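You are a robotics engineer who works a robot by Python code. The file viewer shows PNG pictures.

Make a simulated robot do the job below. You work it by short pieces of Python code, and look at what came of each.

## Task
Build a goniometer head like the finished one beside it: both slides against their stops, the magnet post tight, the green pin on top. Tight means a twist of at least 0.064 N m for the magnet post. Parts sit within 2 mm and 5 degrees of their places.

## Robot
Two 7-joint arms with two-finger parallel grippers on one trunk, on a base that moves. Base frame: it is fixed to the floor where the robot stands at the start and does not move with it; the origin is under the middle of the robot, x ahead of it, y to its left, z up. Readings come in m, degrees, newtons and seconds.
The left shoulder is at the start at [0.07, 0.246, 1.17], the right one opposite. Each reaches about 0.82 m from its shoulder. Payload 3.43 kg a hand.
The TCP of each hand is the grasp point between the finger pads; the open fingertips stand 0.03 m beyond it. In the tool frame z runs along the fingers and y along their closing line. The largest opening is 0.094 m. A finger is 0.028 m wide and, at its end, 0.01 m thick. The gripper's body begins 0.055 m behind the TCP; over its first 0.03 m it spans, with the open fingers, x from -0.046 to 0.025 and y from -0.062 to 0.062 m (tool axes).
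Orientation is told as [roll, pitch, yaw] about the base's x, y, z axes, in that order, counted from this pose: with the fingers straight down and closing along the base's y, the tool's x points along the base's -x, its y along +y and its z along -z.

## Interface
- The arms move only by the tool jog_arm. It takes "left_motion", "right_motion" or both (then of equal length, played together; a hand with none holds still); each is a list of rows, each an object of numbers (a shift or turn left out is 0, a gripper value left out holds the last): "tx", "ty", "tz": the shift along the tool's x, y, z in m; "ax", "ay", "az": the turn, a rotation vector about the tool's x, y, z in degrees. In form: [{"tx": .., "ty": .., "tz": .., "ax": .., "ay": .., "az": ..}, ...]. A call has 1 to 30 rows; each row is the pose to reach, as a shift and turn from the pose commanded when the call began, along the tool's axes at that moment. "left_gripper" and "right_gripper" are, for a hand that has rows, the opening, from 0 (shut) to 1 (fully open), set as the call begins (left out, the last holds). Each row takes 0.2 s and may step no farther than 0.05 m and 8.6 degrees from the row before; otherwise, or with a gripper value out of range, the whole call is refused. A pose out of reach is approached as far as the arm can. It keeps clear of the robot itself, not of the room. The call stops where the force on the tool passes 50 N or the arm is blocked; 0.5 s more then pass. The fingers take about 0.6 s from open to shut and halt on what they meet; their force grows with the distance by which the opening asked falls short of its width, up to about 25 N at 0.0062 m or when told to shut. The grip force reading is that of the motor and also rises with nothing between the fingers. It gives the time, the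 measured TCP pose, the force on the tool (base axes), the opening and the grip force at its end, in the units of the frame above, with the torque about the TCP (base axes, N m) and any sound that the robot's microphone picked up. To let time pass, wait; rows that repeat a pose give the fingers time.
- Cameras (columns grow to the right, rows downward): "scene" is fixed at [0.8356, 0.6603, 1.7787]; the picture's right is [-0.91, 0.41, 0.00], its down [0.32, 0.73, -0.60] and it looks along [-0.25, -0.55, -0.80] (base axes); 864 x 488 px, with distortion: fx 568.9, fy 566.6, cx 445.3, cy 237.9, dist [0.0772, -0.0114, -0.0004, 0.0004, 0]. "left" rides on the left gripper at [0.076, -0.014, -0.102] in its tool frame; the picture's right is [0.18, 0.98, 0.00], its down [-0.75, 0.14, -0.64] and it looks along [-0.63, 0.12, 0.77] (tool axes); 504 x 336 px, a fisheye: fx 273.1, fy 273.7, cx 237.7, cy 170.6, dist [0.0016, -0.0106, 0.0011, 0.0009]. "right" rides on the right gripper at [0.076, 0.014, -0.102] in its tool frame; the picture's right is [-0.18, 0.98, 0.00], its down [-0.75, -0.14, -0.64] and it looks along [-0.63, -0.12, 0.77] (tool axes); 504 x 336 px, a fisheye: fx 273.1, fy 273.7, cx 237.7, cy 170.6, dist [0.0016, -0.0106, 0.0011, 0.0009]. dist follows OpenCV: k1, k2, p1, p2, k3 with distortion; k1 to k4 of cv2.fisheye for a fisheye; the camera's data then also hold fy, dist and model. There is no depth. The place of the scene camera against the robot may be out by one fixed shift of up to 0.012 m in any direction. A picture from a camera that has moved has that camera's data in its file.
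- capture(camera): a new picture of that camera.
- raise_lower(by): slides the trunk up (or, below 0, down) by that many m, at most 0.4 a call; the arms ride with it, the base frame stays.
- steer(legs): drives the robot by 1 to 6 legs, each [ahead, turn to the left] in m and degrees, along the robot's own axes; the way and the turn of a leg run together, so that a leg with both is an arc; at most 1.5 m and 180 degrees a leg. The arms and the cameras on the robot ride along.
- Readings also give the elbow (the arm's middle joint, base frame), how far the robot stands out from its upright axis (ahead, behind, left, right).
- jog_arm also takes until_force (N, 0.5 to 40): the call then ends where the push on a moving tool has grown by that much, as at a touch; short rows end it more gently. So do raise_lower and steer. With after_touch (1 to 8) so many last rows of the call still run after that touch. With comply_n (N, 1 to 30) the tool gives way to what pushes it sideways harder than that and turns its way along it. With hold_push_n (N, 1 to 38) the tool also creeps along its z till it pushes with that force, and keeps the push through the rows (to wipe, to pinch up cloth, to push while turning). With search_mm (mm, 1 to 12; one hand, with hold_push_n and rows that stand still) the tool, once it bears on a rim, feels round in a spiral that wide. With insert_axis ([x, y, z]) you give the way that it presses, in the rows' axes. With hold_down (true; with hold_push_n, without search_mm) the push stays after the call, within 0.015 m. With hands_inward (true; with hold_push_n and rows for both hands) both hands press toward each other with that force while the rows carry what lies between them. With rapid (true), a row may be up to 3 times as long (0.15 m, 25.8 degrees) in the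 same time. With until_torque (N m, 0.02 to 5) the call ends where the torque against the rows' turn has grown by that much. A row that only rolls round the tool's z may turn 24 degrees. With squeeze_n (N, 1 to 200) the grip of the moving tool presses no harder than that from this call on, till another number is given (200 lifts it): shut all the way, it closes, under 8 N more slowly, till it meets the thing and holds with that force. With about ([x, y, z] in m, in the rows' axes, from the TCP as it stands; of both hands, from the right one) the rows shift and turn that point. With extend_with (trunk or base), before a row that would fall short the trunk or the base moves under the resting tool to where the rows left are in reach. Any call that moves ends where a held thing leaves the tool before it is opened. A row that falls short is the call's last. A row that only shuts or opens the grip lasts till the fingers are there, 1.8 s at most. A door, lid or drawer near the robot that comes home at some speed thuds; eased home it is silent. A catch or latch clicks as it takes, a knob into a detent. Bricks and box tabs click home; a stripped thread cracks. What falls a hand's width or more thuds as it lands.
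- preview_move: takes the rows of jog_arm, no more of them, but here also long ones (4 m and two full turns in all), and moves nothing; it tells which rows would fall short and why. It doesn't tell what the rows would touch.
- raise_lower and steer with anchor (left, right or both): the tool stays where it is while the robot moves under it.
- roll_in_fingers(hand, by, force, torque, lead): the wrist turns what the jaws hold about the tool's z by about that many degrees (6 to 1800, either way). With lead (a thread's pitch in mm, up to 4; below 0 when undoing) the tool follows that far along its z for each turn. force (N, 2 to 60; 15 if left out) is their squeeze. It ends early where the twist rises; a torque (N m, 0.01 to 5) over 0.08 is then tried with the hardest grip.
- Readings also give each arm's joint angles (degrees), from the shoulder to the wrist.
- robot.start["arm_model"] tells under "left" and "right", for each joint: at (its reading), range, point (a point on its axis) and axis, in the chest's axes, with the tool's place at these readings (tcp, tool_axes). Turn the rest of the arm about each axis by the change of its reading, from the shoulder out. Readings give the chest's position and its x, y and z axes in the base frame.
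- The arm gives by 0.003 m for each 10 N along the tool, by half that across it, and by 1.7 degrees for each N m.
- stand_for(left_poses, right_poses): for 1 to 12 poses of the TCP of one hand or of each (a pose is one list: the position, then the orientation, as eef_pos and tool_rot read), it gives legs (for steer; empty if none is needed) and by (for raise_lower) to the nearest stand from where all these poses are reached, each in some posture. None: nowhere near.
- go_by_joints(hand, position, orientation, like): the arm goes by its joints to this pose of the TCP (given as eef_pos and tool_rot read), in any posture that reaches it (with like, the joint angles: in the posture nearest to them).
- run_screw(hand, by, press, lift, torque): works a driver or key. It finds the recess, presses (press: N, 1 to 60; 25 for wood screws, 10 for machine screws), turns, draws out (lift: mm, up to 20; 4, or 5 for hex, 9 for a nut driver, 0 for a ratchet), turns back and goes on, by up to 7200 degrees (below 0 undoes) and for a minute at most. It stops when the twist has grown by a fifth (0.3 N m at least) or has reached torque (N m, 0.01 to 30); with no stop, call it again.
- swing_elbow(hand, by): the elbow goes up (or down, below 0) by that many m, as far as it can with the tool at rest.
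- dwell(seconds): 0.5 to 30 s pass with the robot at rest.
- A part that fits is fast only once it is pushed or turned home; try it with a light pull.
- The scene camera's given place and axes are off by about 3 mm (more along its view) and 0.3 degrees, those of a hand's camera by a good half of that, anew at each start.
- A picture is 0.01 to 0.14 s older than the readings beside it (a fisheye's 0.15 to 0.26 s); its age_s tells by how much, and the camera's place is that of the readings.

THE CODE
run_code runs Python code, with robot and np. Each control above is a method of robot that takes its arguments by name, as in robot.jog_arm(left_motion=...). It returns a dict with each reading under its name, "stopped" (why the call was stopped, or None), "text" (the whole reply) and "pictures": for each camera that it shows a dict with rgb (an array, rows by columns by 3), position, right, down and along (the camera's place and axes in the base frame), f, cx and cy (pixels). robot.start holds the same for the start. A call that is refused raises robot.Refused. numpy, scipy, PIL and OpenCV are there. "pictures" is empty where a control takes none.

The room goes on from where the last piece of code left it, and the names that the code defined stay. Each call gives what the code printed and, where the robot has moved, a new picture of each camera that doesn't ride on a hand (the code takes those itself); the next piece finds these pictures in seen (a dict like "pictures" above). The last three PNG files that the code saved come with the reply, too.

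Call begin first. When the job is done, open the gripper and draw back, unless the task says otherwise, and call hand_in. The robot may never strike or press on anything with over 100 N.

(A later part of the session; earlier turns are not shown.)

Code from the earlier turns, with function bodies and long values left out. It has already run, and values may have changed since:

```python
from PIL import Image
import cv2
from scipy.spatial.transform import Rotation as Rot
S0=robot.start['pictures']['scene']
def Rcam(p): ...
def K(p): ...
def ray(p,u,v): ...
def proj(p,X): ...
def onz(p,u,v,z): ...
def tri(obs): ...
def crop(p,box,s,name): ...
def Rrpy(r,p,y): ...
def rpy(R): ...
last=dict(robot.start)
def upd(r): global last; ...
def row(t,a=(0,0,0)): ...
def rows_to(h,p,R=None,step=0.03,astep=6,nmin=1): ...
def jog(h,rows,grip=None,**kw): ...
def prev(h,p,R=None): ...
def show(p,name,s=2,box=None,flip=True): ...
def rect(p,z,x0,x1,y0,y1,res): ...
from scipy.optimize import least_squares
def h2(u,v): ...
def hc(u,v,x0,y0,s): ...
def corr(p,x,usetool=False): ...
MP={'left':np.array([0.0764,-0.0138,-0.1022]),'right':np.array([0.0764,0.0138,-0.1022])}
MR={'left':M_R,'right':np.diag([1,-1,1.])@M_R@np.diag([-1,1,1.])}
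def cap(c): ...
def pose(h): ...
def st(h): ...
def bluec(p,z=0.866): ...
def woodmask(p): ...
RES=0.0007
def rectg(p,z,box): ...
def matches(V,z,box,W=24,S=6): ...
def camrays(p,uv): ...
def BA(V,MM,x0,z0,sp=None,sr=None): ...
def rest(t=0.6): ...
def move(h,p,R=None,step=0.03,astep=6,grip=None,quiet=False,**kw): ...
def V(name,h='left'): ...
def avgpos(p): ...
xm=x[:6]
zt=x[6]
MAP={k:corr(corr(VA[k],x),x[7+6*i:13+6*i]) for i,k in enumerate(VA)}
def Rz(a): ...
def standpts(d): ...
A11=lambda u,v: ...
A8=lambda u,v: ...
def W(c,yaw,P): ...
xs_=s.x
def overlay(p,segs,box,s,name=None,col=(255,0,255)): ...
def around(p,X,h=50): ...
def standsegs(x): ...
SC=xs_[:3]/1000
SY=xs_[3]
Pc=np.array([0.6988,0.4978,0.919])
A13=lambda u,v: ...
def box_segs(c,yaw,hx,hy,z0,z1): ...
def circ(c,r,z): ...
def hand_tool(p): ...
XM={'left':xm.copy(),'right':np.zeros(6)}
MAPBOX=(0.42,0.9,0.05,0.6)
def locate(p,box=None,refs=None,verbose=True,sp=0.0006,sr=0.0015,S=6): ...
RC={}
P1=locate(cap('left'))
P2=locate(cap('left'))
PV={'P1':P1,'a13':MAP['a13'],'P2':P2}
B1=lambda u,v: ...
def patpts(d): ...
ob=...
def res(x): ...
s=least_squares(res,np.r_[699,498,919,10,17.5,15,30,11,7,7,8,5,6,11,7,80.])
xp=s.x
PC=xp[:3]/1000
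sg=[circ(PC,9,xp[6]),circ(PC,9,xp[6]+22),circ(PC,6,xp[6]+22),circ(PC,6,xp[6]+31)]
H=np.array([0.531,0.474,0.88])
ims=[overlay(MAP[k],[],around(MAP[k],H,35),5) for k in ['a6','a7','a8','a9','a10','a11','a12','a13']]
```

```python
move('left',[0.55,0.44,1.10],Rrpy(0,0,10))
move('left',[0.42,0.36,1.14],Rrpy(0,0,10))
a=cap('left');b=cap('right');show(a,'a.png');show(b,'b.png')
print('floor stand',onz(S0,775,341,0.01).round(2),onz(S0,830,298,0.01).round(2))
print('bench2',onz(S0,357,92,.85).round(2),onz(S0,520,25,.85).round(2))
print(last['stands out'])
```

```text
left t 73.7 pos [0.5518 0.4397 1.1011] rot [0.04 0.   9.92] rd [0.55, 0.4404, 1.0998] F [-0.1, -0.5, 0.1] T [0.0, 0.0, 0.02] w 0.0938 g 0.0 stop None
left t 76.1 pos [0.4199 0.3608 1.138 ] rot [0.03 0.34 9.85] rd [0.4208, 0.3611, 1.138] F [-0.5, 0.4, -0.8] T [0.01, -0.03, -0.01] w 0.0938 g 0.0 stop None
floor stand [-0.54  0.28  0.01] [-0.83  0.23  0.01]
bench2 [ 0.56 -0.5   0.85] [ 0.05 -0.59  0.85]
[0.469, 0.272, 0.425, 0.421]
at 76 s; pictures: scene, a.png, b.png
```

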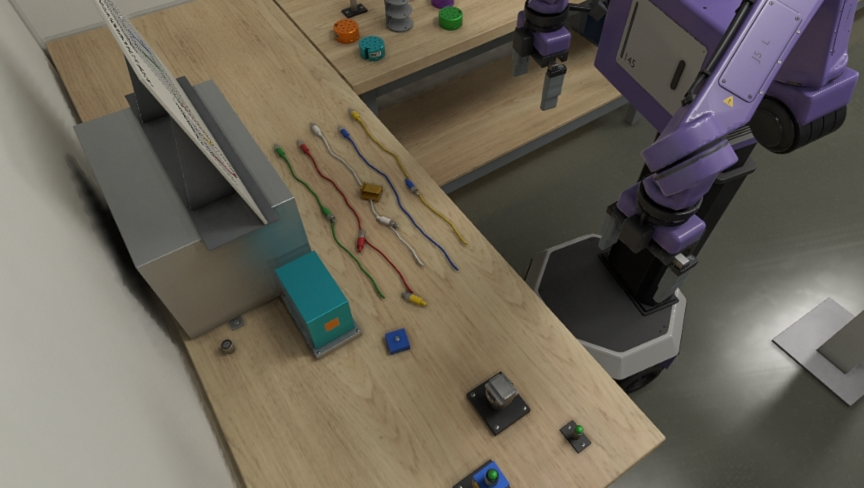

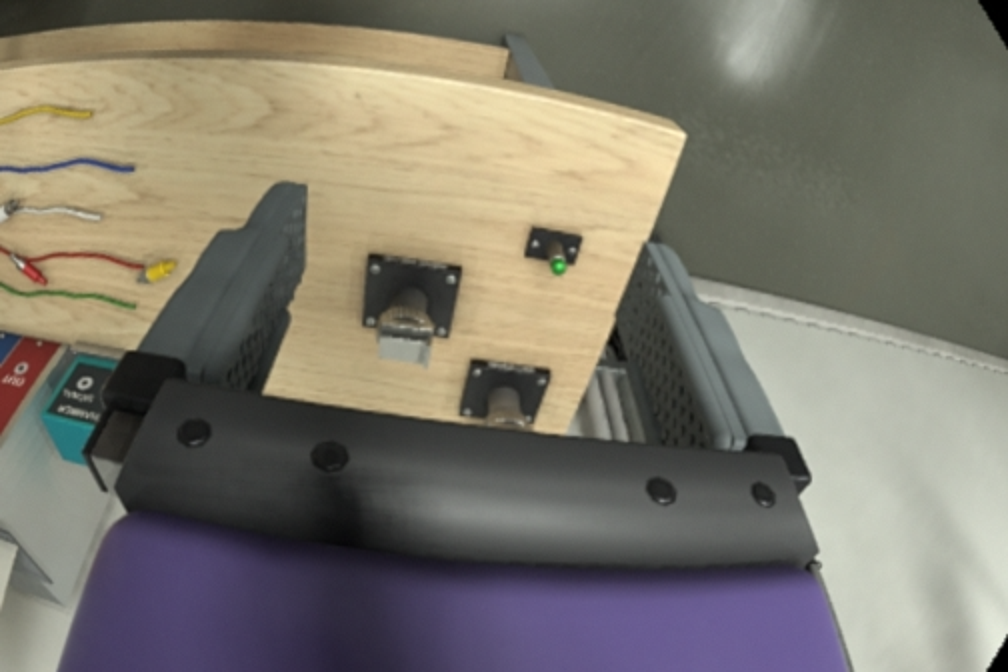

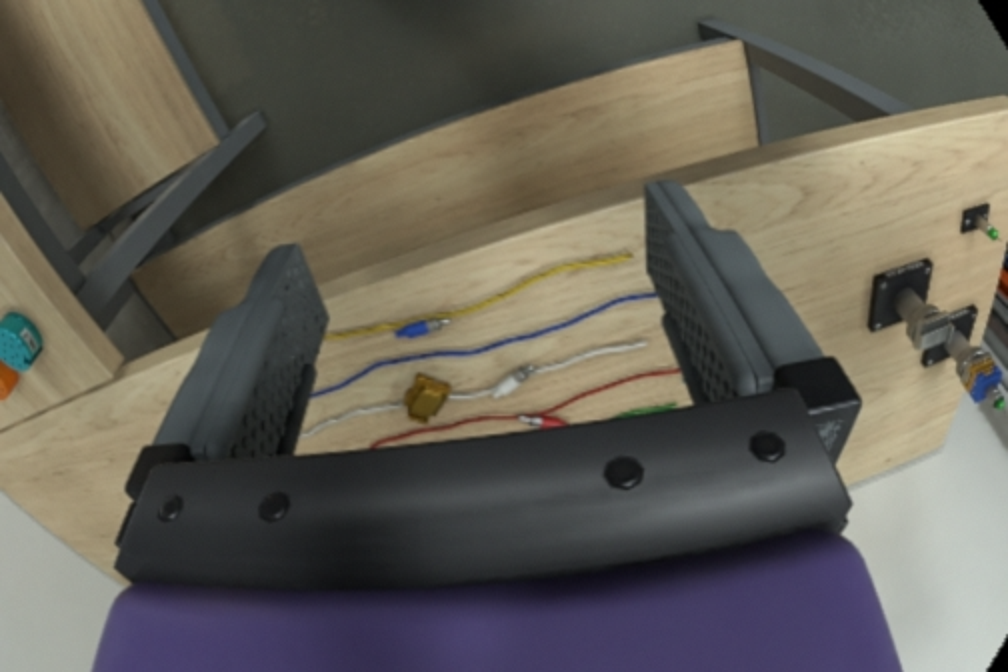

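```python
print('shelf corner',tri([(a,*h2(507,47)),(b,*h2(743,41))]))
r=upd(robot.steer(legs=[[0,10],[0.17,0]])); print(r['stopped'],r['robot x, y, heading'])
if not r['stopped']:
    r=upd(robot.steer(legs=[[0,-60]])); print(r['text'])
rest();st('left')
a=cap('left');show(a,'a.png')
```

```text
shelf corner (array([0.46824994, 0.43800206, 0.26682269]), [array([ 0., -0.]), array([-0.,  0.])])
None [0.1638, 0.0279, 10.1]
clock: 82.4
left_eef_pos: [0.7153, -0.0621, 1.1395]
left_tool_rot: [-0.2, 0.2, -40.3]
left_wrist_force: [-0.7, 0.0, 0.3]
left_torque: [0.0, 0.02, 0.04]
left_width: 0.0938
left_grasp_force: 0.1
left_joint angles: [169.8, -10.0, -25.6, 111.4, 36.3, -76.1, 0.6]
left_elbow: [0.4229, 0.0477, 1.4481]
right_eef_pos: [0.3686, -0.2685, 1.1381]
right_tool_rot: [-0.1, 0.0, -50.3]
right_wrist_force: [-0.6, 0.3, -0.1]
right_torque: [0.0, 0.01, 0.0]
right_width: 0.0939
right_grasp_force: 0.1
right_joint angles: [140.5, 26.9, 69.6, 114.7, 104.6, 94.4, -133.2]
right_elbow: [0.0568, -0.3872, 1.374]
trunk travel left (down, up): [-0.75, 0.09]
robot x, y, heading: [0.1684, 0.0302, -50.6]
stands out: [0.469, 0.272, 0.425, 0.421]
chest position: [0.1679, 0.0305, 1.1701]
chest axes: [[0.6397, -0.7686, -0.0002], [0.7686, 0.6397, 0.0002], [-0.0001, -0.0003, 1.0]]
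left t 83.0 pos [ 0.7148 -0.0613  1.1384] rot [ -0.06   0.16 -40.38] rd [0.7156, -0.0617, 1.1393] F [-0.5, 0.5, 0.2] T [0.0, 0.03, -0.04] w 0.0938 g 0.0 stop None
at 83 s; pictures: scene, a.png
```

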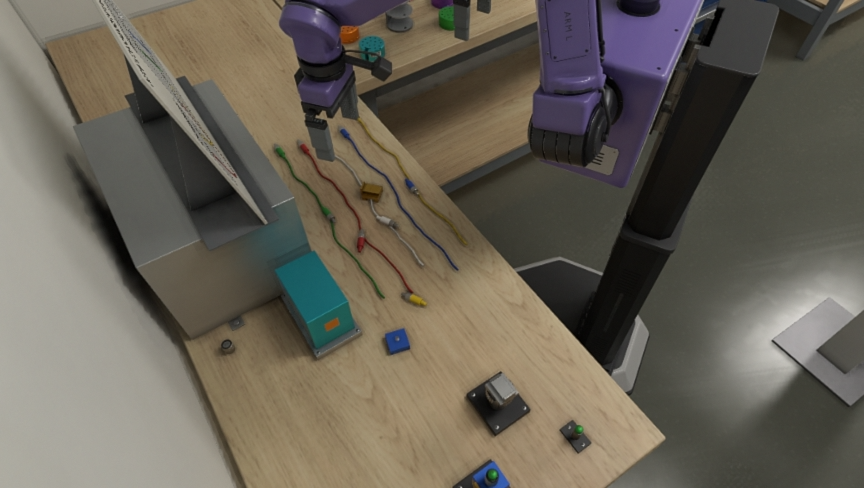

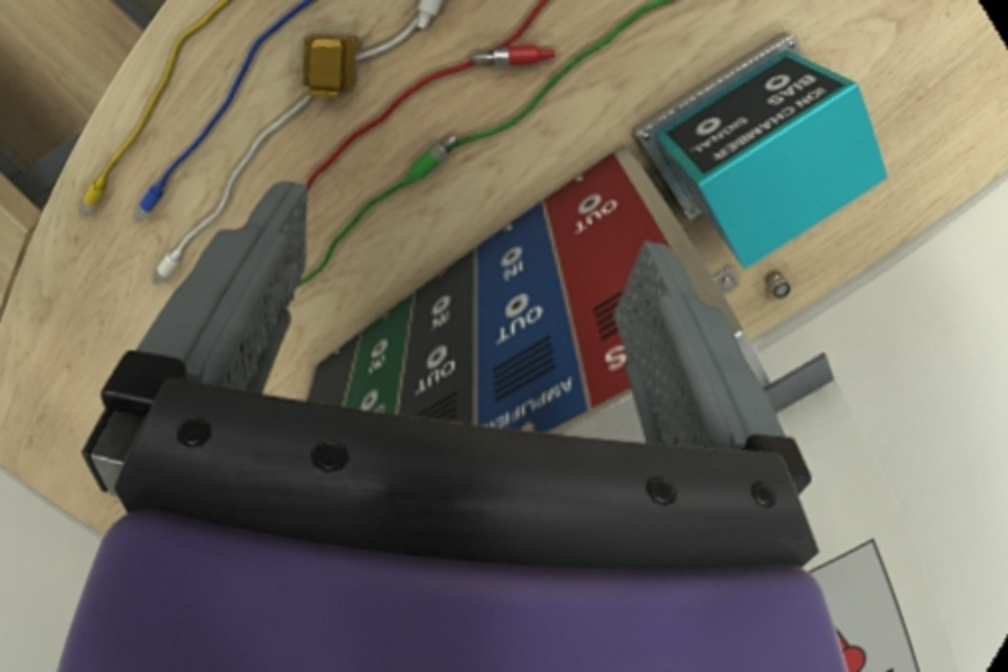

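```python
def cview(h='left'): 
    p=cap(h); return corr(avgpos(p),XM[h])
OV={}
move('left',[0.635,-0.13,0.99],Rrpy(0,0,-42))
OV['o0']=cap('left')
move('left',[0.635,-0.132,0.925],Rrpy(0,-15,-42),step=0.015)
OV['o1']=cap('left');show(OV['o1'],'a.png')
move('left',[0.64,-0.14,0.95],Rrpy(0,0,0))
OV['o2']=cap('left')
move('left',[0.64,-0.152,0.925],Rrpy(0,-15,45),step=0.015)
OV['o3']=cap('left');show(OV['o3'],'b.png')
print(last['left_joint angles'])
```

```text
left t 85.6 pos [ 0.6347 -0.1315  0.9907] rot [ -0.33   0.18 -41.72] rd [0.6353, -0.1304, 0.9898] F [0.2, 0.0, -0.8] T [0.02, 0.01, 0.0] w 0.0938 g 0.1 stop None
left t 87.7 pos [ 0.6349 -0.1312  0.9248] rot [  0.28 -15.2  -42.1 ] rd [0.6364, -0.1319, 0.9244] F [0.7, 0.0, 0.4] T [0.01, -0.01, 0.0] w 0.0938 g 0.1 stop None
left t 90.2 pos [ 0.6407 -0.1406  0.9515] rot [-0.01 -0.24 -0.19] rd [0.6433, -0.141, 0.9492] F [-0.1, -0.3, 0.0] T [0.04, -0.02, -0.01] w 0.0938 g 0.0 stop None
left t 94.2 pos [ 0.6398 -0.1526  0.9241] rot [  0.17 -14.95  45.07] rd [0.6389, -0.1532, 0.9236] F [-0.7, -0.3, -0.7] T [0.02, -0.02, 0.0] w 0.0938 g 0.0 stop None
[144.6, -7.5, 4.6, 115.6, -10.1, -39.2, 130.7]
at 94 s; pictures: scene, a.png, b.png
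```

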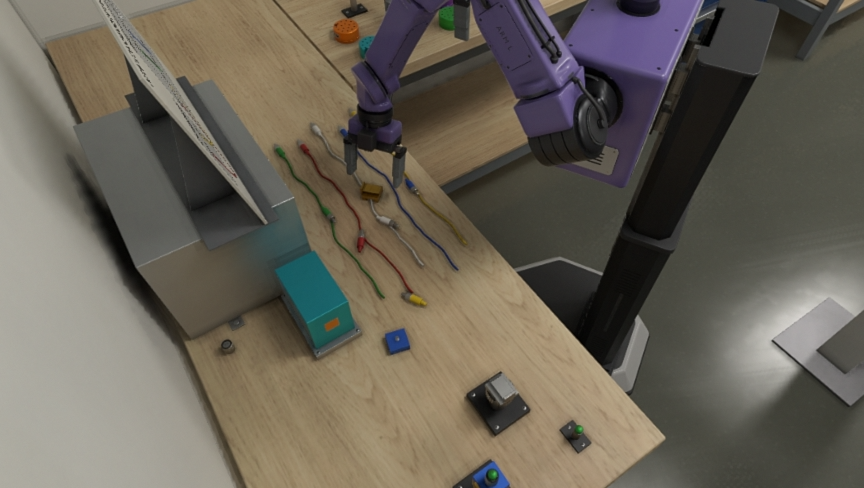

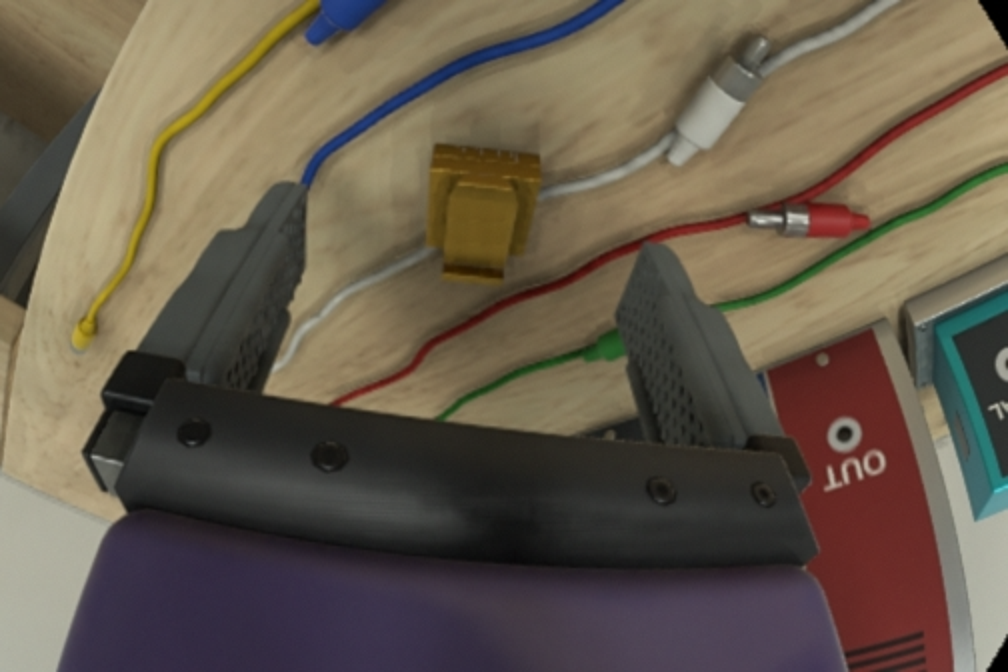

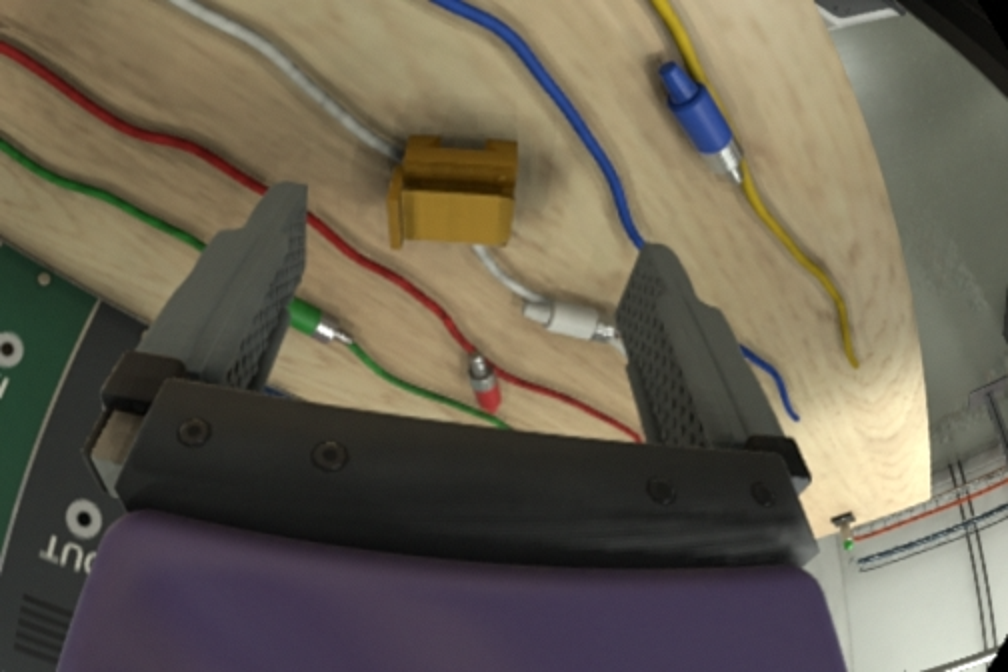

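```python
def localBA(Vs,box,h='left'):
    Q={k:corr(avgpos(p),XM[h]) for k,p in Vs.items()}
    MM=matches(Q,zt,box); ks=list(Q)
    if len(MM)<5: print('few',len(MM)); return Q
    ia=np.array([ks.index(m[0]) for m in MM]); ib=np.array([ks.index(m[1]) for m in MM]); p0=Q[ks[0]]
    ra=camrays(p0,[m[2] for m in MM]); rb=camrays(p0,[m[3] for m in MM]); Lw=np.array([m[4] for m in MM])
    def res(x):
        Z=[corr(Q[k],x[6*i:6*i+6]) for i,k in enumerate(ks)];P=np.array([q['position'] for q in Z]);Rs=np.array([Rcam(q) for q in Z])
        def hit(i,r):
            d=np.einsum('nij,nj->ni',Rs[i],r); return P[i,:2]+d[:,:2]*((zt-P[i,2])/d[:,2])[:,None]
        E=x.reshape(-1,6)
        return np.r_[(np.einsum('nij,nj->ni',Lw,hit(ia,ra)-hit(ib,rb))/0.0002).ravel(),(E[:,:3]/0.0005).ravel(),(E[:,3:]/0.0015).ravel()]
    s=least_squares(res,np.zeros(6*len(ks)),x_scale=0.001,loss='soft_l1')
    print('n',len(MM),'med',np.median(abs(s.fun[:2*len(MM)])).round(2),(s.x.reshape(-1,6)[:,:3]*1000).round(1).tolist())
    return {k:corr(Q[k],s.x[6*i:6*i+6]) for i,k in enumerate(ks)}
OQ=localBA(OV,(0.48,0.88,-0.4,0.1))
crop(OQ['o1'],(200,60,290,150),10,'a.png');crop(OQ['o3'],(180,50,270,140),10,'b.png');crop(OQ['o2'],around(OQ['o2'],[.646,-.144,.865],45),10,'c.png');print(around(OQ['o2'],[.646,-.144,.865],45))
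```

```text
few 0
(185, 46, 275, 136)
at 94 s; pictures: a.png, b.png, c.png
```

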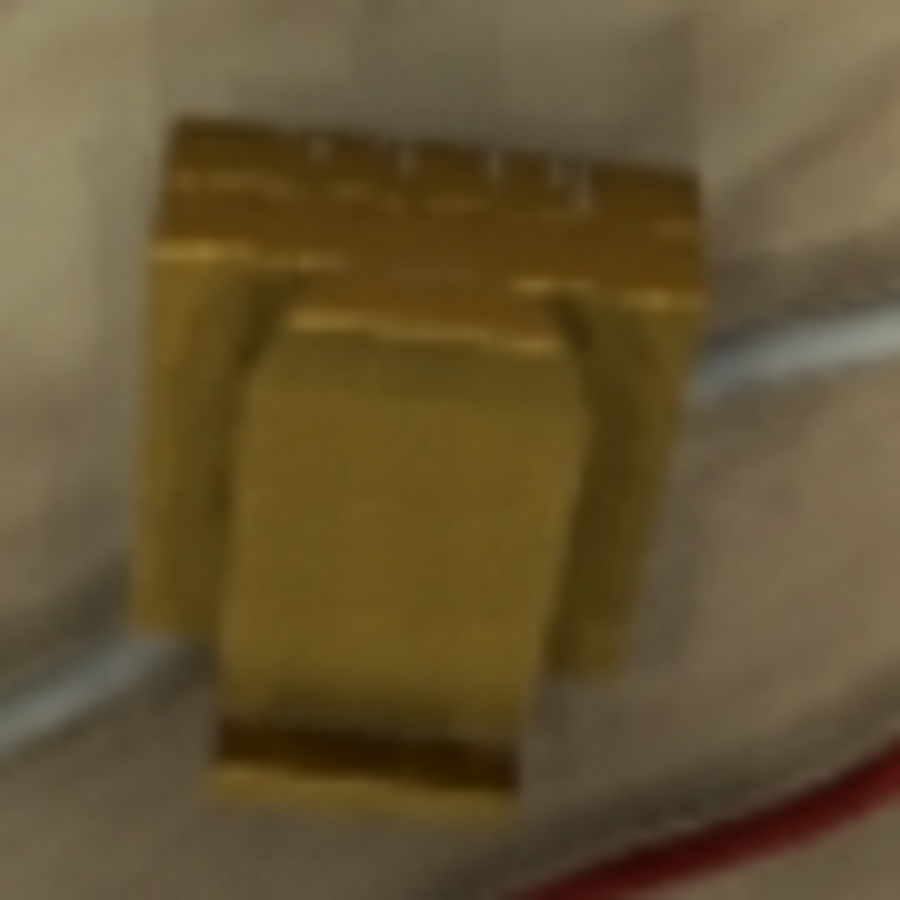

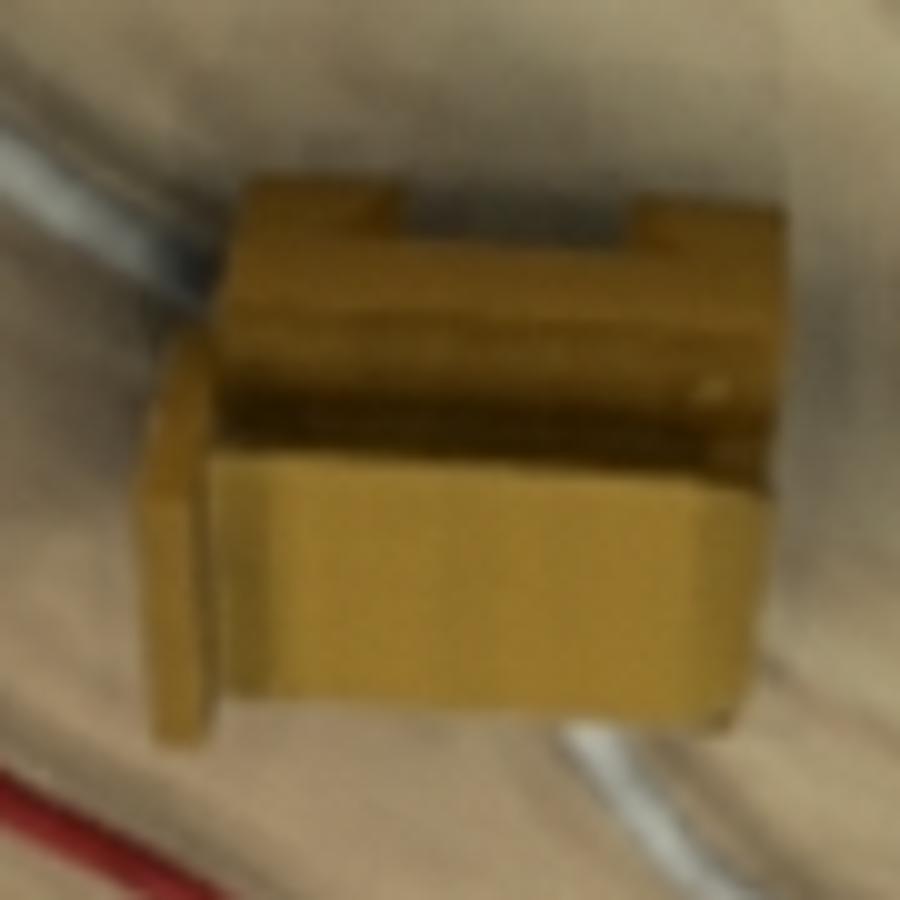

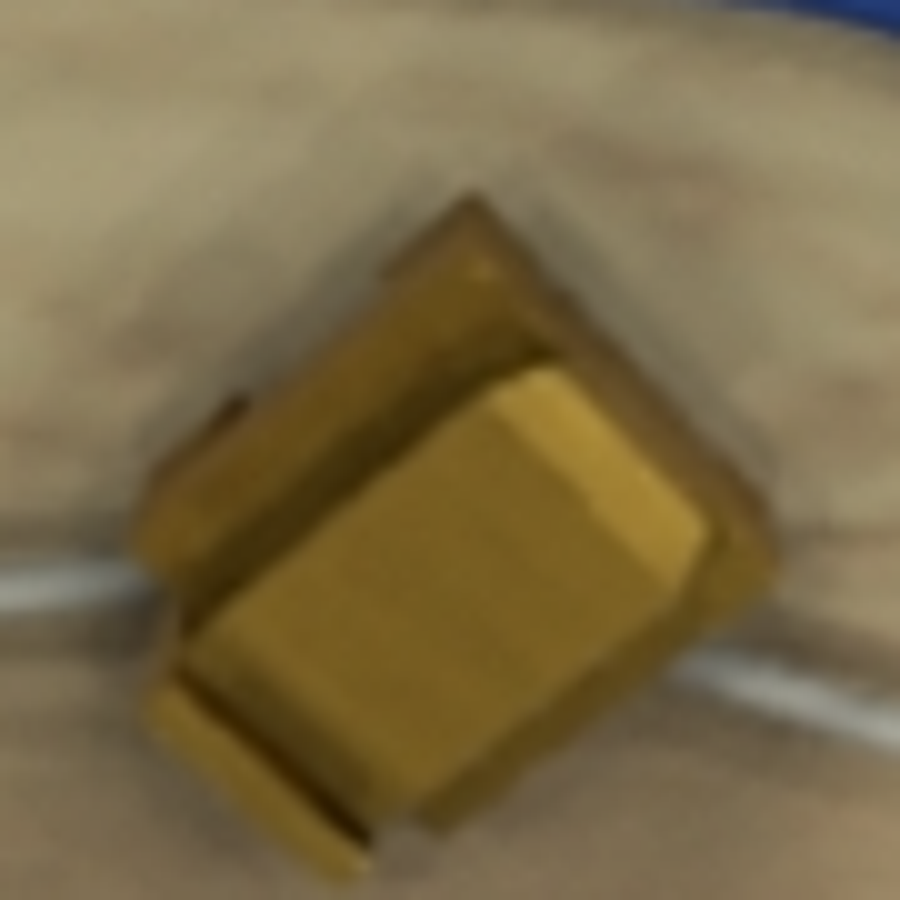

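```python
h_=17.8
def slide_segs(c,R,orange=True):
    h=h_;z1=15 if orange else 14.6; L=[]
    T=lambda P: np.array(c)+np.array(P,float)@R.T/1000
    prof=[(-h,0),(-7.1,0),(-10.9,7.3),(10.9,7.3),(7.1,0),(h,0),(h,z1),(-h,z1),(-h,0)]
    for e in(-h,h): L.append([(a,e,w) if orange else (e,a,w) for a,w in prof])
    for a in(-h,h):
        for w in (0,z1): L.append([(a,-h,w),(a,h,w)] if orange else [(-h,a,w),(h,a,w)])
    if orange:
        rt=10.5
        L+=[[(h,rt,22),(h,-rt,22),(-h+4.5,-rt,22),(-h+4.5,rt,22),(h,rt,22)],[(-h+4.5,-rt,22),(-h,-8.5,20.4),(-h,8.5,20.4),(-h+4.5,rt,22)],[(h,rt,27),(h,-rt,27),(h+3.3,-rt,27),(h+3.3,rt,27),(h,rt,27)],[(h+3.3,-rt,27),(h+3.3,-rt,12)],[(h+3.3,rt,27),(h+3.3,rt,12)]]
    else:
        L+=[[(3*np.cos(t),3*np.sin(t),z1+w) for t in np.linspace(0,2*np.pi,13)] for w in (0,9)]
    return [T(l) for l in L]
O1=lambda u,v:hc(u,v,200,60,10);O3=lambda u,v:hc(u,v,180,50,10);h=h_
ob=[('o1',P,O1(*uv)) for P,uv in [((-h,-h,0),(177,120)),((-h,h,0),(702,172)),((-h,-h,15),(152,250)),((-h,h,15),(705,303)),((h,-h,15),(135,630)),((h,h,15),(620,680)),((h+3.3,-10.5,27),(212,800)),((h+3.3,10.5,27),(515,828))]]
ob+=[('o3',P,O3(*uv)) for P,uv in [((h,-h,0),(247,178)),((-h,-h,0),(787,207)),((7.1,-h,0),(400,183)),((-7.1,-h,0),(637,197)),((h,-10.5,22),(213,455)),((h,10.5,22),(225,695)),((h+3.3,-10.5,27),(138,495)),((h+3.3,10.5,27),(155,745)),((-h+4.5,-10.5,22),(703,480)),((-h+4.5,10.5,22),(670,725))]]
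def fitpose(Q,ob,x0,free6=False):
    def res(x):
        R=Rot.from_euler('xyz',[x[4],x[5],x[3]],degrees=True).as_matrix() if free6 else Rz(x[3])
        return np.concatenate([proj(Q[k],x[:3]/1000+R@np.array(P)/1000)[0]-uv for k,P,uv in ob])
    s=least_squares(res,np.r_[x0,[0,0] if free6 else []]); print(s.x.round(2),'rms',np.sqrt(np.mean(s.fun**2)).round(2)); return s.x
xo=fitpose(OQ,ob,[646,-144,850,-45.]);fitpose(OQ,ob,[646,-144,850,-45.],True)
OC=xo[:3]/1000
ims=[overlay(OQ[k],slide_segs(OC,Rz(xo[3])),around(OQ[k],OC+[0,0,.012],42),6) for k in OQ]
Image.fromarray(np.vstack([np.hstack(ims[:2]),np.hstack(ims[2:])])).save('a.png')
```

```text
[ 654.81 -142.74  848.46  -37.59] rms 0.55
[ 654.72 -142.38  848.61  -36.93    1.03    0.86] rms 0.51
at 94 s; pictures: a.png
```

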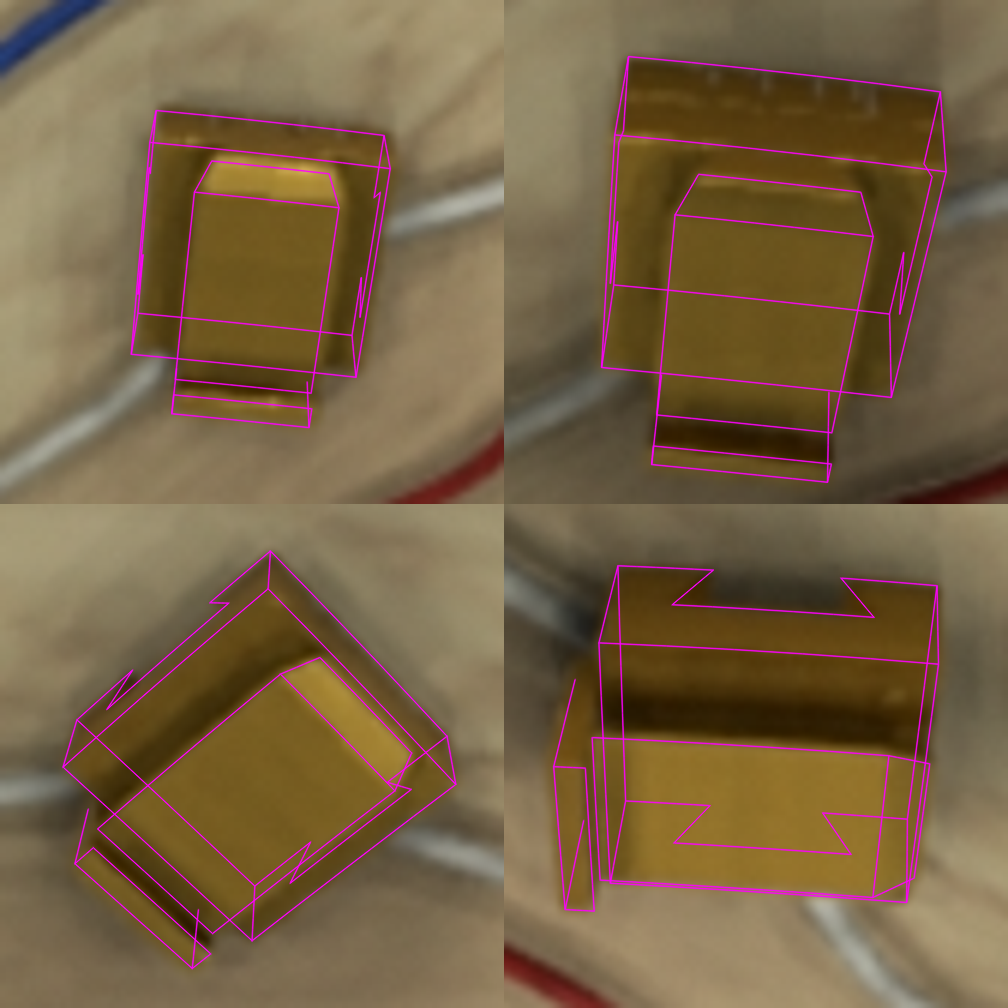

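```python
move('left',[0.65,-0.14,0.96],Rrpy(0,0,-40))
G=OC+Rz(xo[3])@np.array([0.00165,0,0]); 
move('left',[G[0],G[1],0.94],Rrpy(0,0,xo[3]-90))
print(last['left_joint angles'])
def tipsegs(q,w):
    tp,tR=hand_tool(q); T=lambda P: tp+np.array(P)@tR.T
    return [T([(0.014,s*w/2,0.0),(0.014,s*w/2,0.03),(-0.014,s*w/2,0.03),(-0.014,s*w/2,0.0)]) for s in (1,-1)]
ims=[]
for g in (0.0,0.6):
    jog('left',[row((0,0,0))]*5,grip=g);rest()
    q=cview(); print(last['left_width'],last['left_grasp_force'])
    ims.append(overlay(q,tipsegs(q,last['left_width'])+slide_segs(OC,Rz(xo[3])),(150,40,330,220),4.2))
Image.fromarray(np.hstack(ims)).save('a.png')
```

```text
left t 98.4 pos [ 0.6501 -0.1391  0.9598] rot [ -0.33  -0.16 -40.1 ] rd [0.6508, -0.1393, 0.9588] F [-0.4, 0.0, 0.0] T [0.03, 0.0, 0.0] w 0.0938 g 0.2 stop None
left t 102.3 pos [ 0.6549 -0.142   0.9384] rot [-1.0000e-01  4.0000e-02 -1.2763e+02] rd [0.6561, -0.1436, 0.9385] F [-0.4, -1.0, 0.5] T [-0.01, 0.0, -0.02] w 0.0938 g 0.1 stop None
[136.8, 48.4, 27.7, 117.1, -52.6, -67.9, -12.1]
0.0 18.9
0.0567 0.2
at 107 s; pictures: scene, a.png
```

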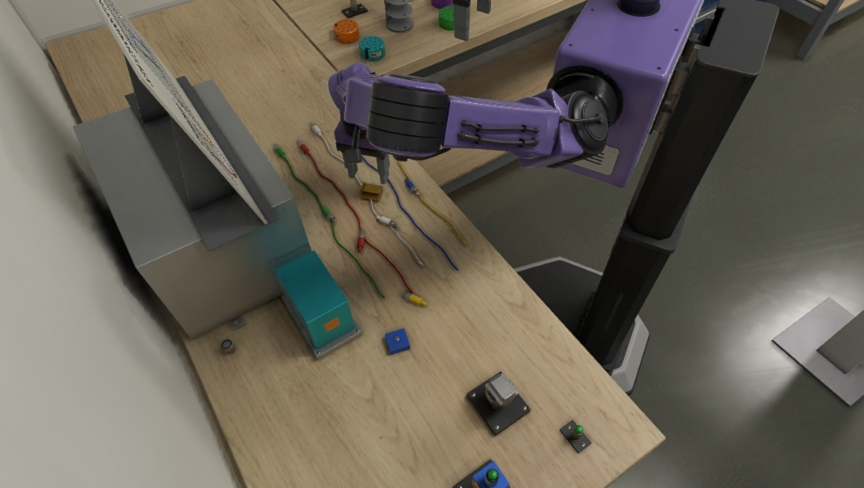

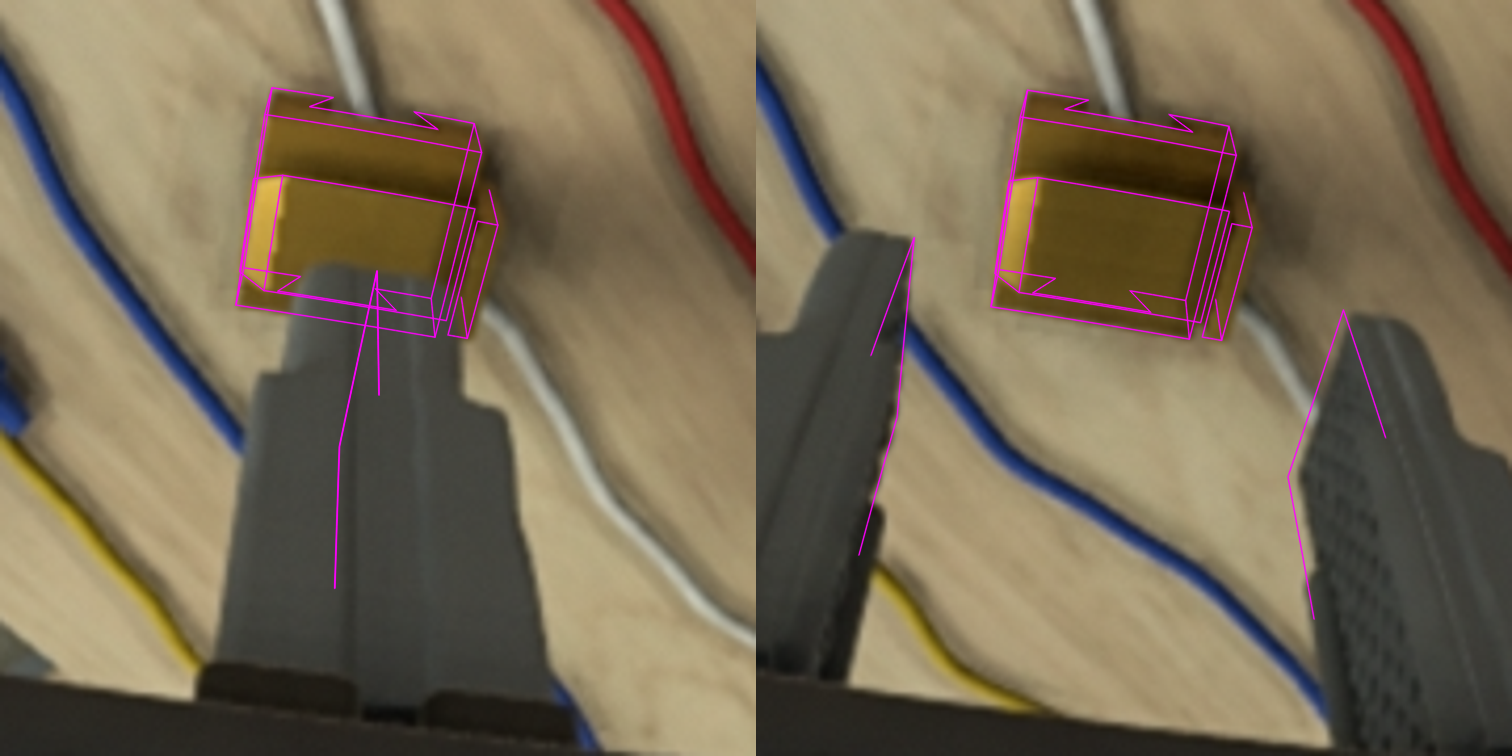

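```python
def pose(h): return hand_tool(cview(h))
def st(h):
    s_=last['stopped'];p,R=pose(h)
    print(h,'t',last['clock'],'pos',p.round(4),'rot',rpy(R).round(2).tolist(),'F',last[h+'_wrist_force'],'T',last[h+'_torque'],'w',last[h+'_width'],'g',last[h+'_grasp_force'],'elb',np.round(last[h+'_elbow'],2),'stop',s_)
np.set_printoptions(suppress=True,linewidth=160)
Rg=Rrpy(0,0,xo[3]-90)
move('left',[G[0],G[1],0.915],Rg,step=0.01)
q=cview();a=overlay(q,slide_segs(OC,Rz(xo[3])),(150,40,330,220),4.2)
move('left',[G[0],G[1],0.8835],Rg,step=0.005,until_force=5)
q=cview();b=overlay(q,slide_segs(OC,Rz(xo[3])),(150,40,330,220),4.2)
Image.fromarray(np.hstack([a,b])).save('a.png')
```

```text
left t 108.6 pos [ 0.6559 -0.1445  0.9145] rot [-0.23, 0.1, -127.56] F [0.5, 0.3, 0.0] T [0.03, 0.01, -0.01] w 0.0567 g 0.0 elb [0.67 0.13 1.29] stop None
left t 111.1 pos [ 0.6558 -0.1432  0.8845] rot [0.28, -0.24, -127.57] F [-0.1, 0.1, 0.4] T [0.0, -0.01, -0.04] w 0.0567 g 0.0 elb [0.67 0.12 1.28] stop None
at 111 s; pictures: scene, a.png
```

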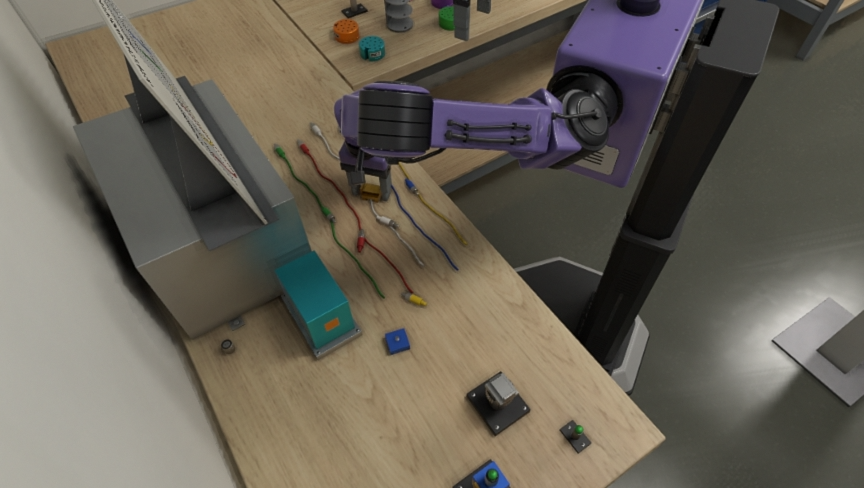

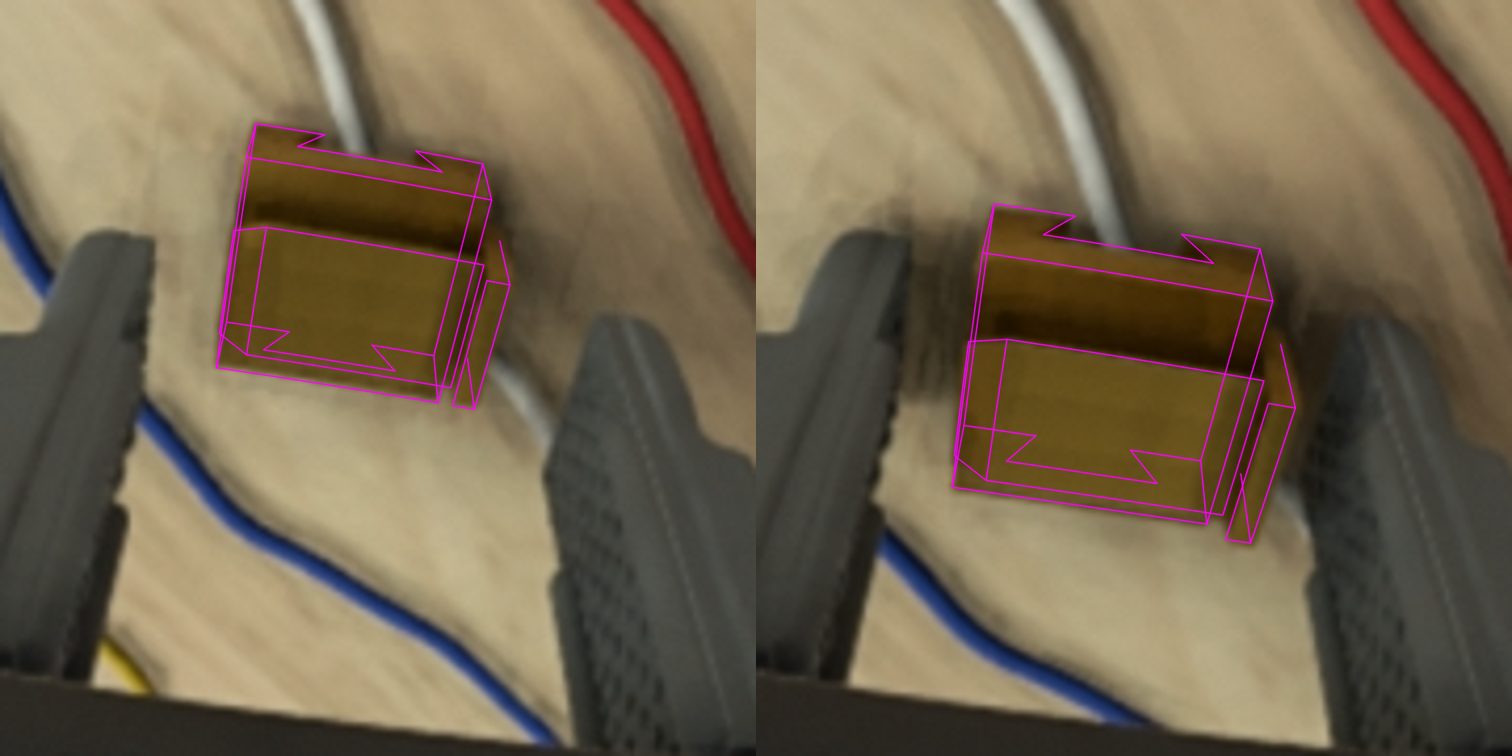

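```python
Z=row((0,0,0))
jog('left',[Z]*7,grip=0.0,squeeze_n=7);rest();st('left')
jog('left',[Z]*4,grip=0.0,squeeze_n=200);rest();st('left')
q=cview();a=overlay(q,slide_segs(OC,Rz(xo[3])),(170,60,310,200),5.4)
tp,tR=hand_tool(q); print('in tool',(tR.T@(OC-tp)*1000).round(1))
p,R=pose('left')
move('left',p+[0,0,0.03],R,step=0.005)
q=cview();b=overlay(q,[],(170,60,310,200),5.4)
Image.fromarray(np.hstack([a,b])).save('a.png')
```

```text
left t 114.4 pos [ 0.6558 -0.1431  0.8851] rot [0.2, -0.26, -127.57] F [-1.2, -0.4, 0.5] T [0.05, 0.05, -0.02] w 0.04 g 7.5 elb [0.67 0.12 1.28] stop None
left t 115.9 pos [ 0.6557 -0.143   0.885 ] rot [0.18, -0.26, -127.58] F [0.1, 0.1, 1.1] T [0.0, -0.02, -0.02] w 0.0398 g 24.6 elb [0.67 0.12 1.28] stop None
in tool [-0.2 -1.  36.5]
left t 118.4 pos [ 0.6571 -0.1423  0.9151] rot [0.22, -0.18, -127.68] F [0.9, -0.3, -1.8] T [-0.01, -0.01, -0.01] w 0.0398 g 24.9 elb [0.67 0.14 1.29] stop None
at 118 s; pictures: scene, a.png
```

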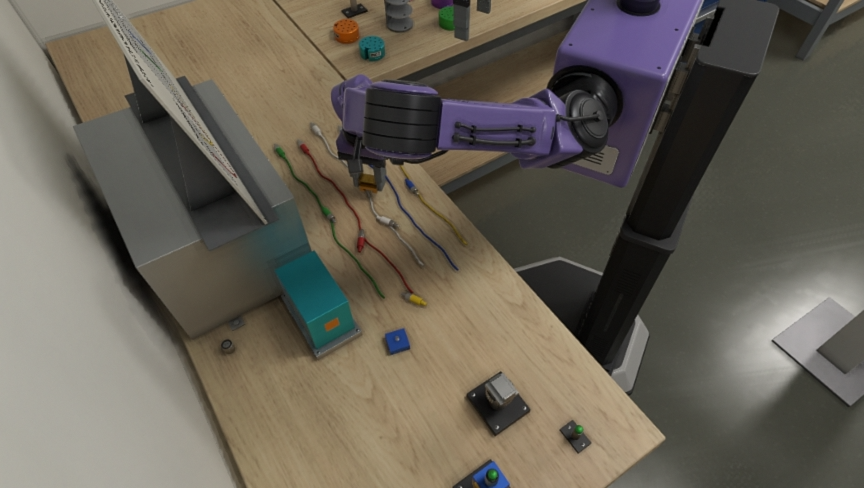

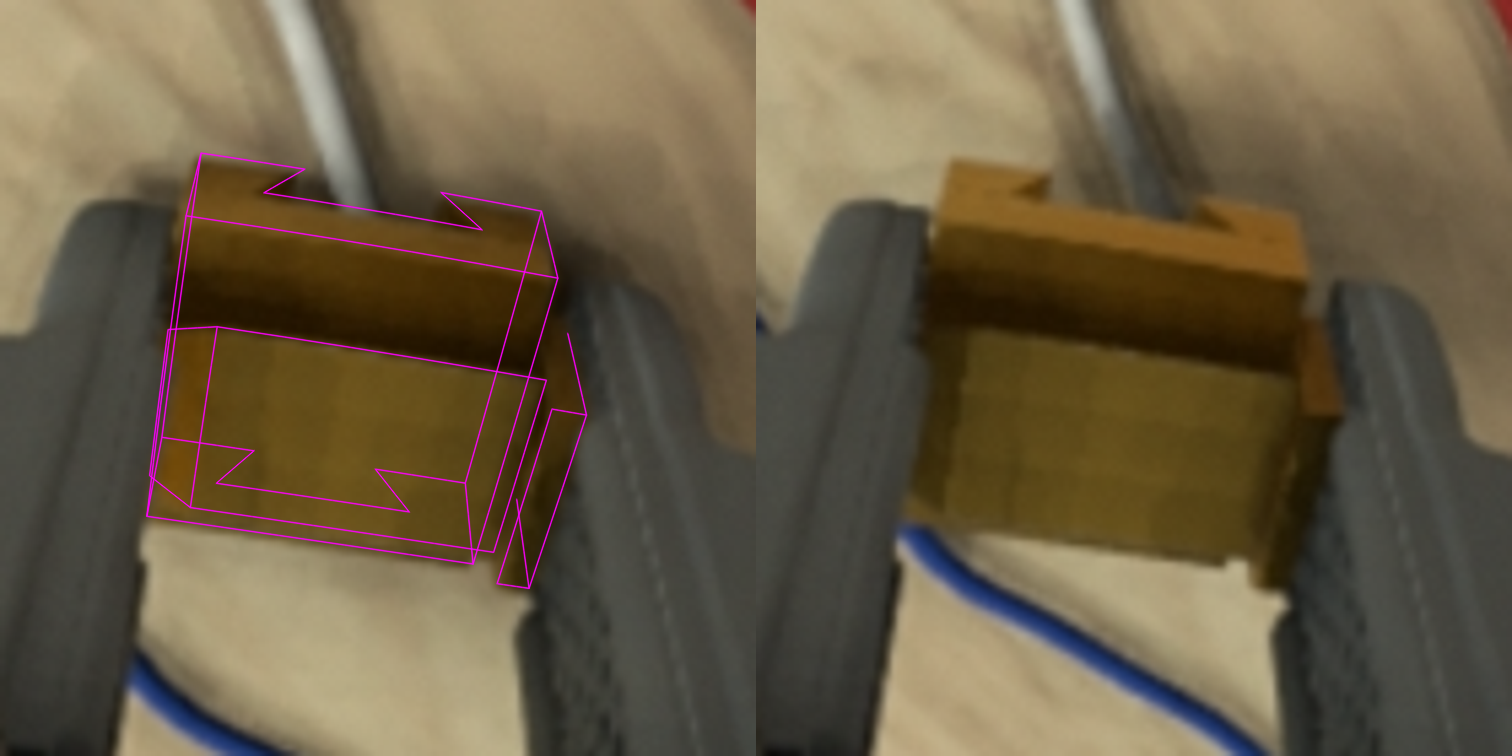

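```python
qh=q
move('left',[0.65,-0.12,1.0],R)
Rs=Rrpy(0,0,SY-90)
vv=Rz(SY)@np.array([0,1.,0]);uu=Rz(SY)@np.array([1.,0,0])
T0=SC-vv*0.055+uu*0.0016
prev('left',[T0[0],T0[1],1.0],Rs)
move('left',[0.64,0.12,1.0],Rrpy(0,0,-100))
move('left',[T0[0],T0[1],1.0],Rs)
print(last['left_joint angles'])
q=locate(cap('left'),sp=0.003,sr=0.005,S=10)
overlay(q,standsegs(xs_),(130,0,350,220),4.5,'a.png');
```

```text
left t 120.1 pos [ 0.6489 -0.1208  1.0015] rot [0.22, -0.23, -127.71] F [0.2, -0.3, -2.6] T [0.02, 0.03, -0.02] w 0.0398 g 24.8 elb [0.65 0.19 1.32] stop None
left hand would fall short: row 4, 5, 6, 7, 8, 9 (row 4: joint 4 at its end (1 is at the shoulder); short by 0.02 m and 2.0 degrees; another posture of the arm reaches the last pose; with extend_with the robot looks for a place from which the rows are in reach)
left t 122.8 pos [0.6448 0.066  0.9985] rot [-0.38, -0.14, -105.86] F [0.2, -0.5, -1.7] T [0.03, 0.0, 0.0] w 0.0398 g 24.8 elb [0.55 0.36 1.07] stop None
left t 124.2 pos [0.6477 0.075  0.9982] rot [-0.45, -0.07, -104.9] F [0.2, -0.1, -2.4] T [-0.01, -0.02, 0.0] w 0.0398 g 24.4 elb [0.54 0.37 1.07] stop None
[131.0, 122.8, 61.5, 143.8, -38.6, -144.9, 28.4]
locate n 10 med 0.2 d [-0.97  0.8   0.29] [0.04 0.01 0.02]
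at 124 s; pictures: scene, a.png
```

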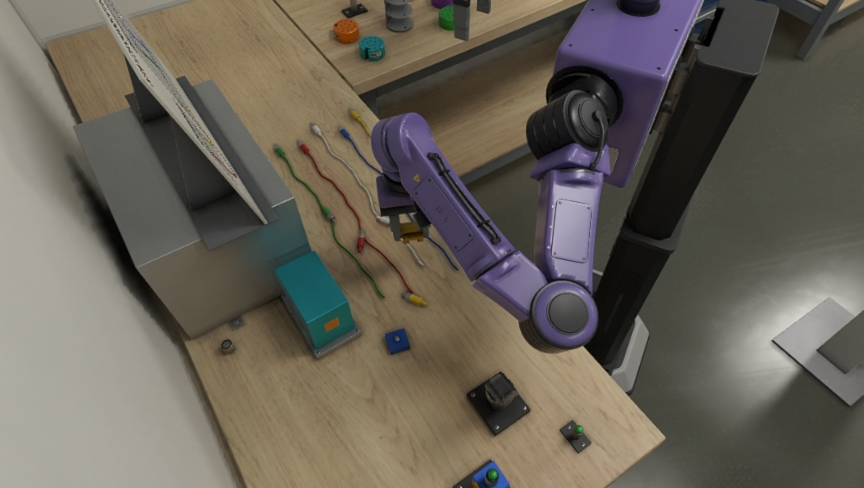

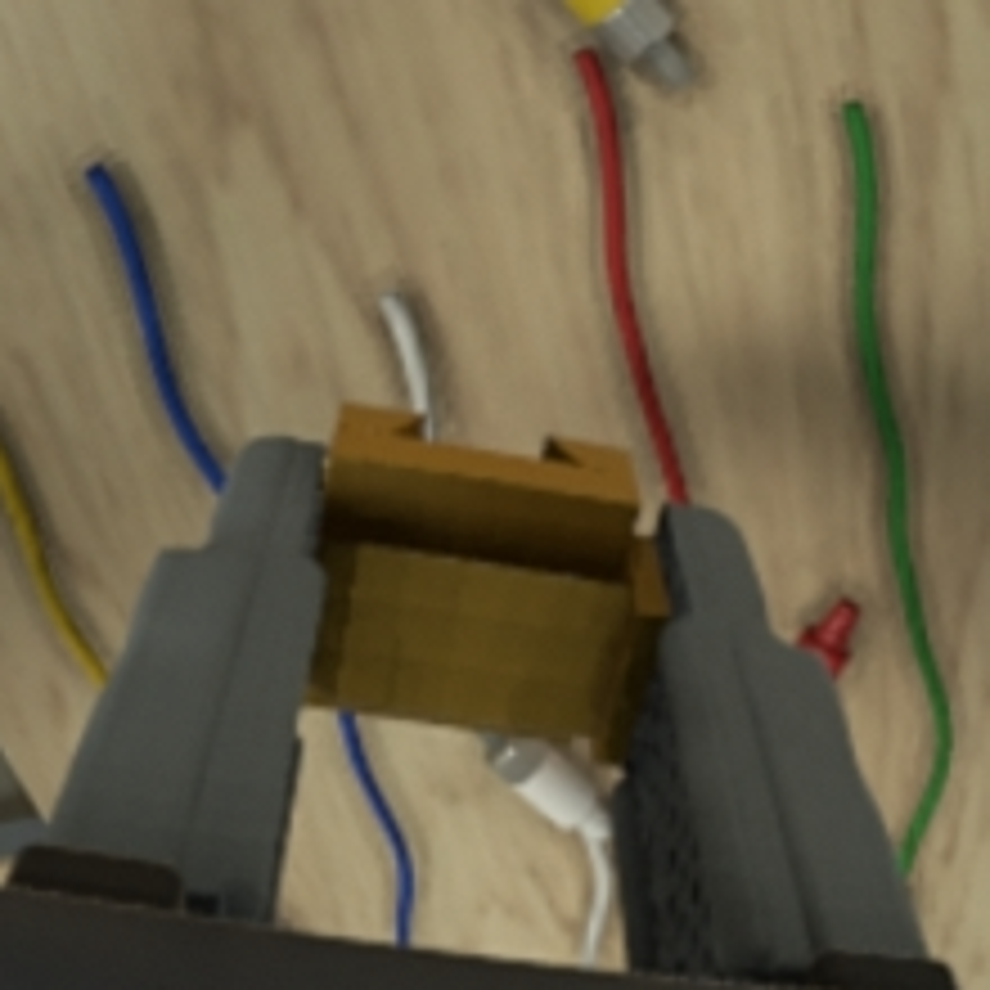

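```python
_move2=move
def move(h,p,R=None,**kw):
    if R is None:R=pose(h)[1]
    rs=rows_to(h,p,R,0.03,6)
    t=robot.preview_move(**{h+'_motion':rs[:30]})['text']
    if 'every row is in reach' not in t: raise RuntimeError(t)
    return _move2(h,p,R,**kw)
move('left',[0.67,-0.08,1.05],Rrpy(0,0,-115))
r=upd(robot.swing_elbow(hand='left',by=0.2));rest();st('left');print(last['left_joint angles'])
```

```text
left t 126.5 pos [ 0.6678 -0.0812  1.0481] rot [0.12, 0.07, -115.21] F [0.1, -0.3, -1.1] T [0.01, 0.03, 0.02] w 0.0398 g 24.4 elb [0.66 0.25 1.23] stop None
left t 128.5 pos [ 0.6675 -0.0814  1.0483] rot [0.13, 0.1, -115.22] F [0.1, 0.3, -1.3] T [0.02, 0.01, 0.02] w 0.0398 g 24.7 elb [0.62 0.23 1.34] stop None
[169.5, 53.5, 11.4, 123.8, -36.0, -83.0, -5.6]
at 128 s; pictures: scene
```

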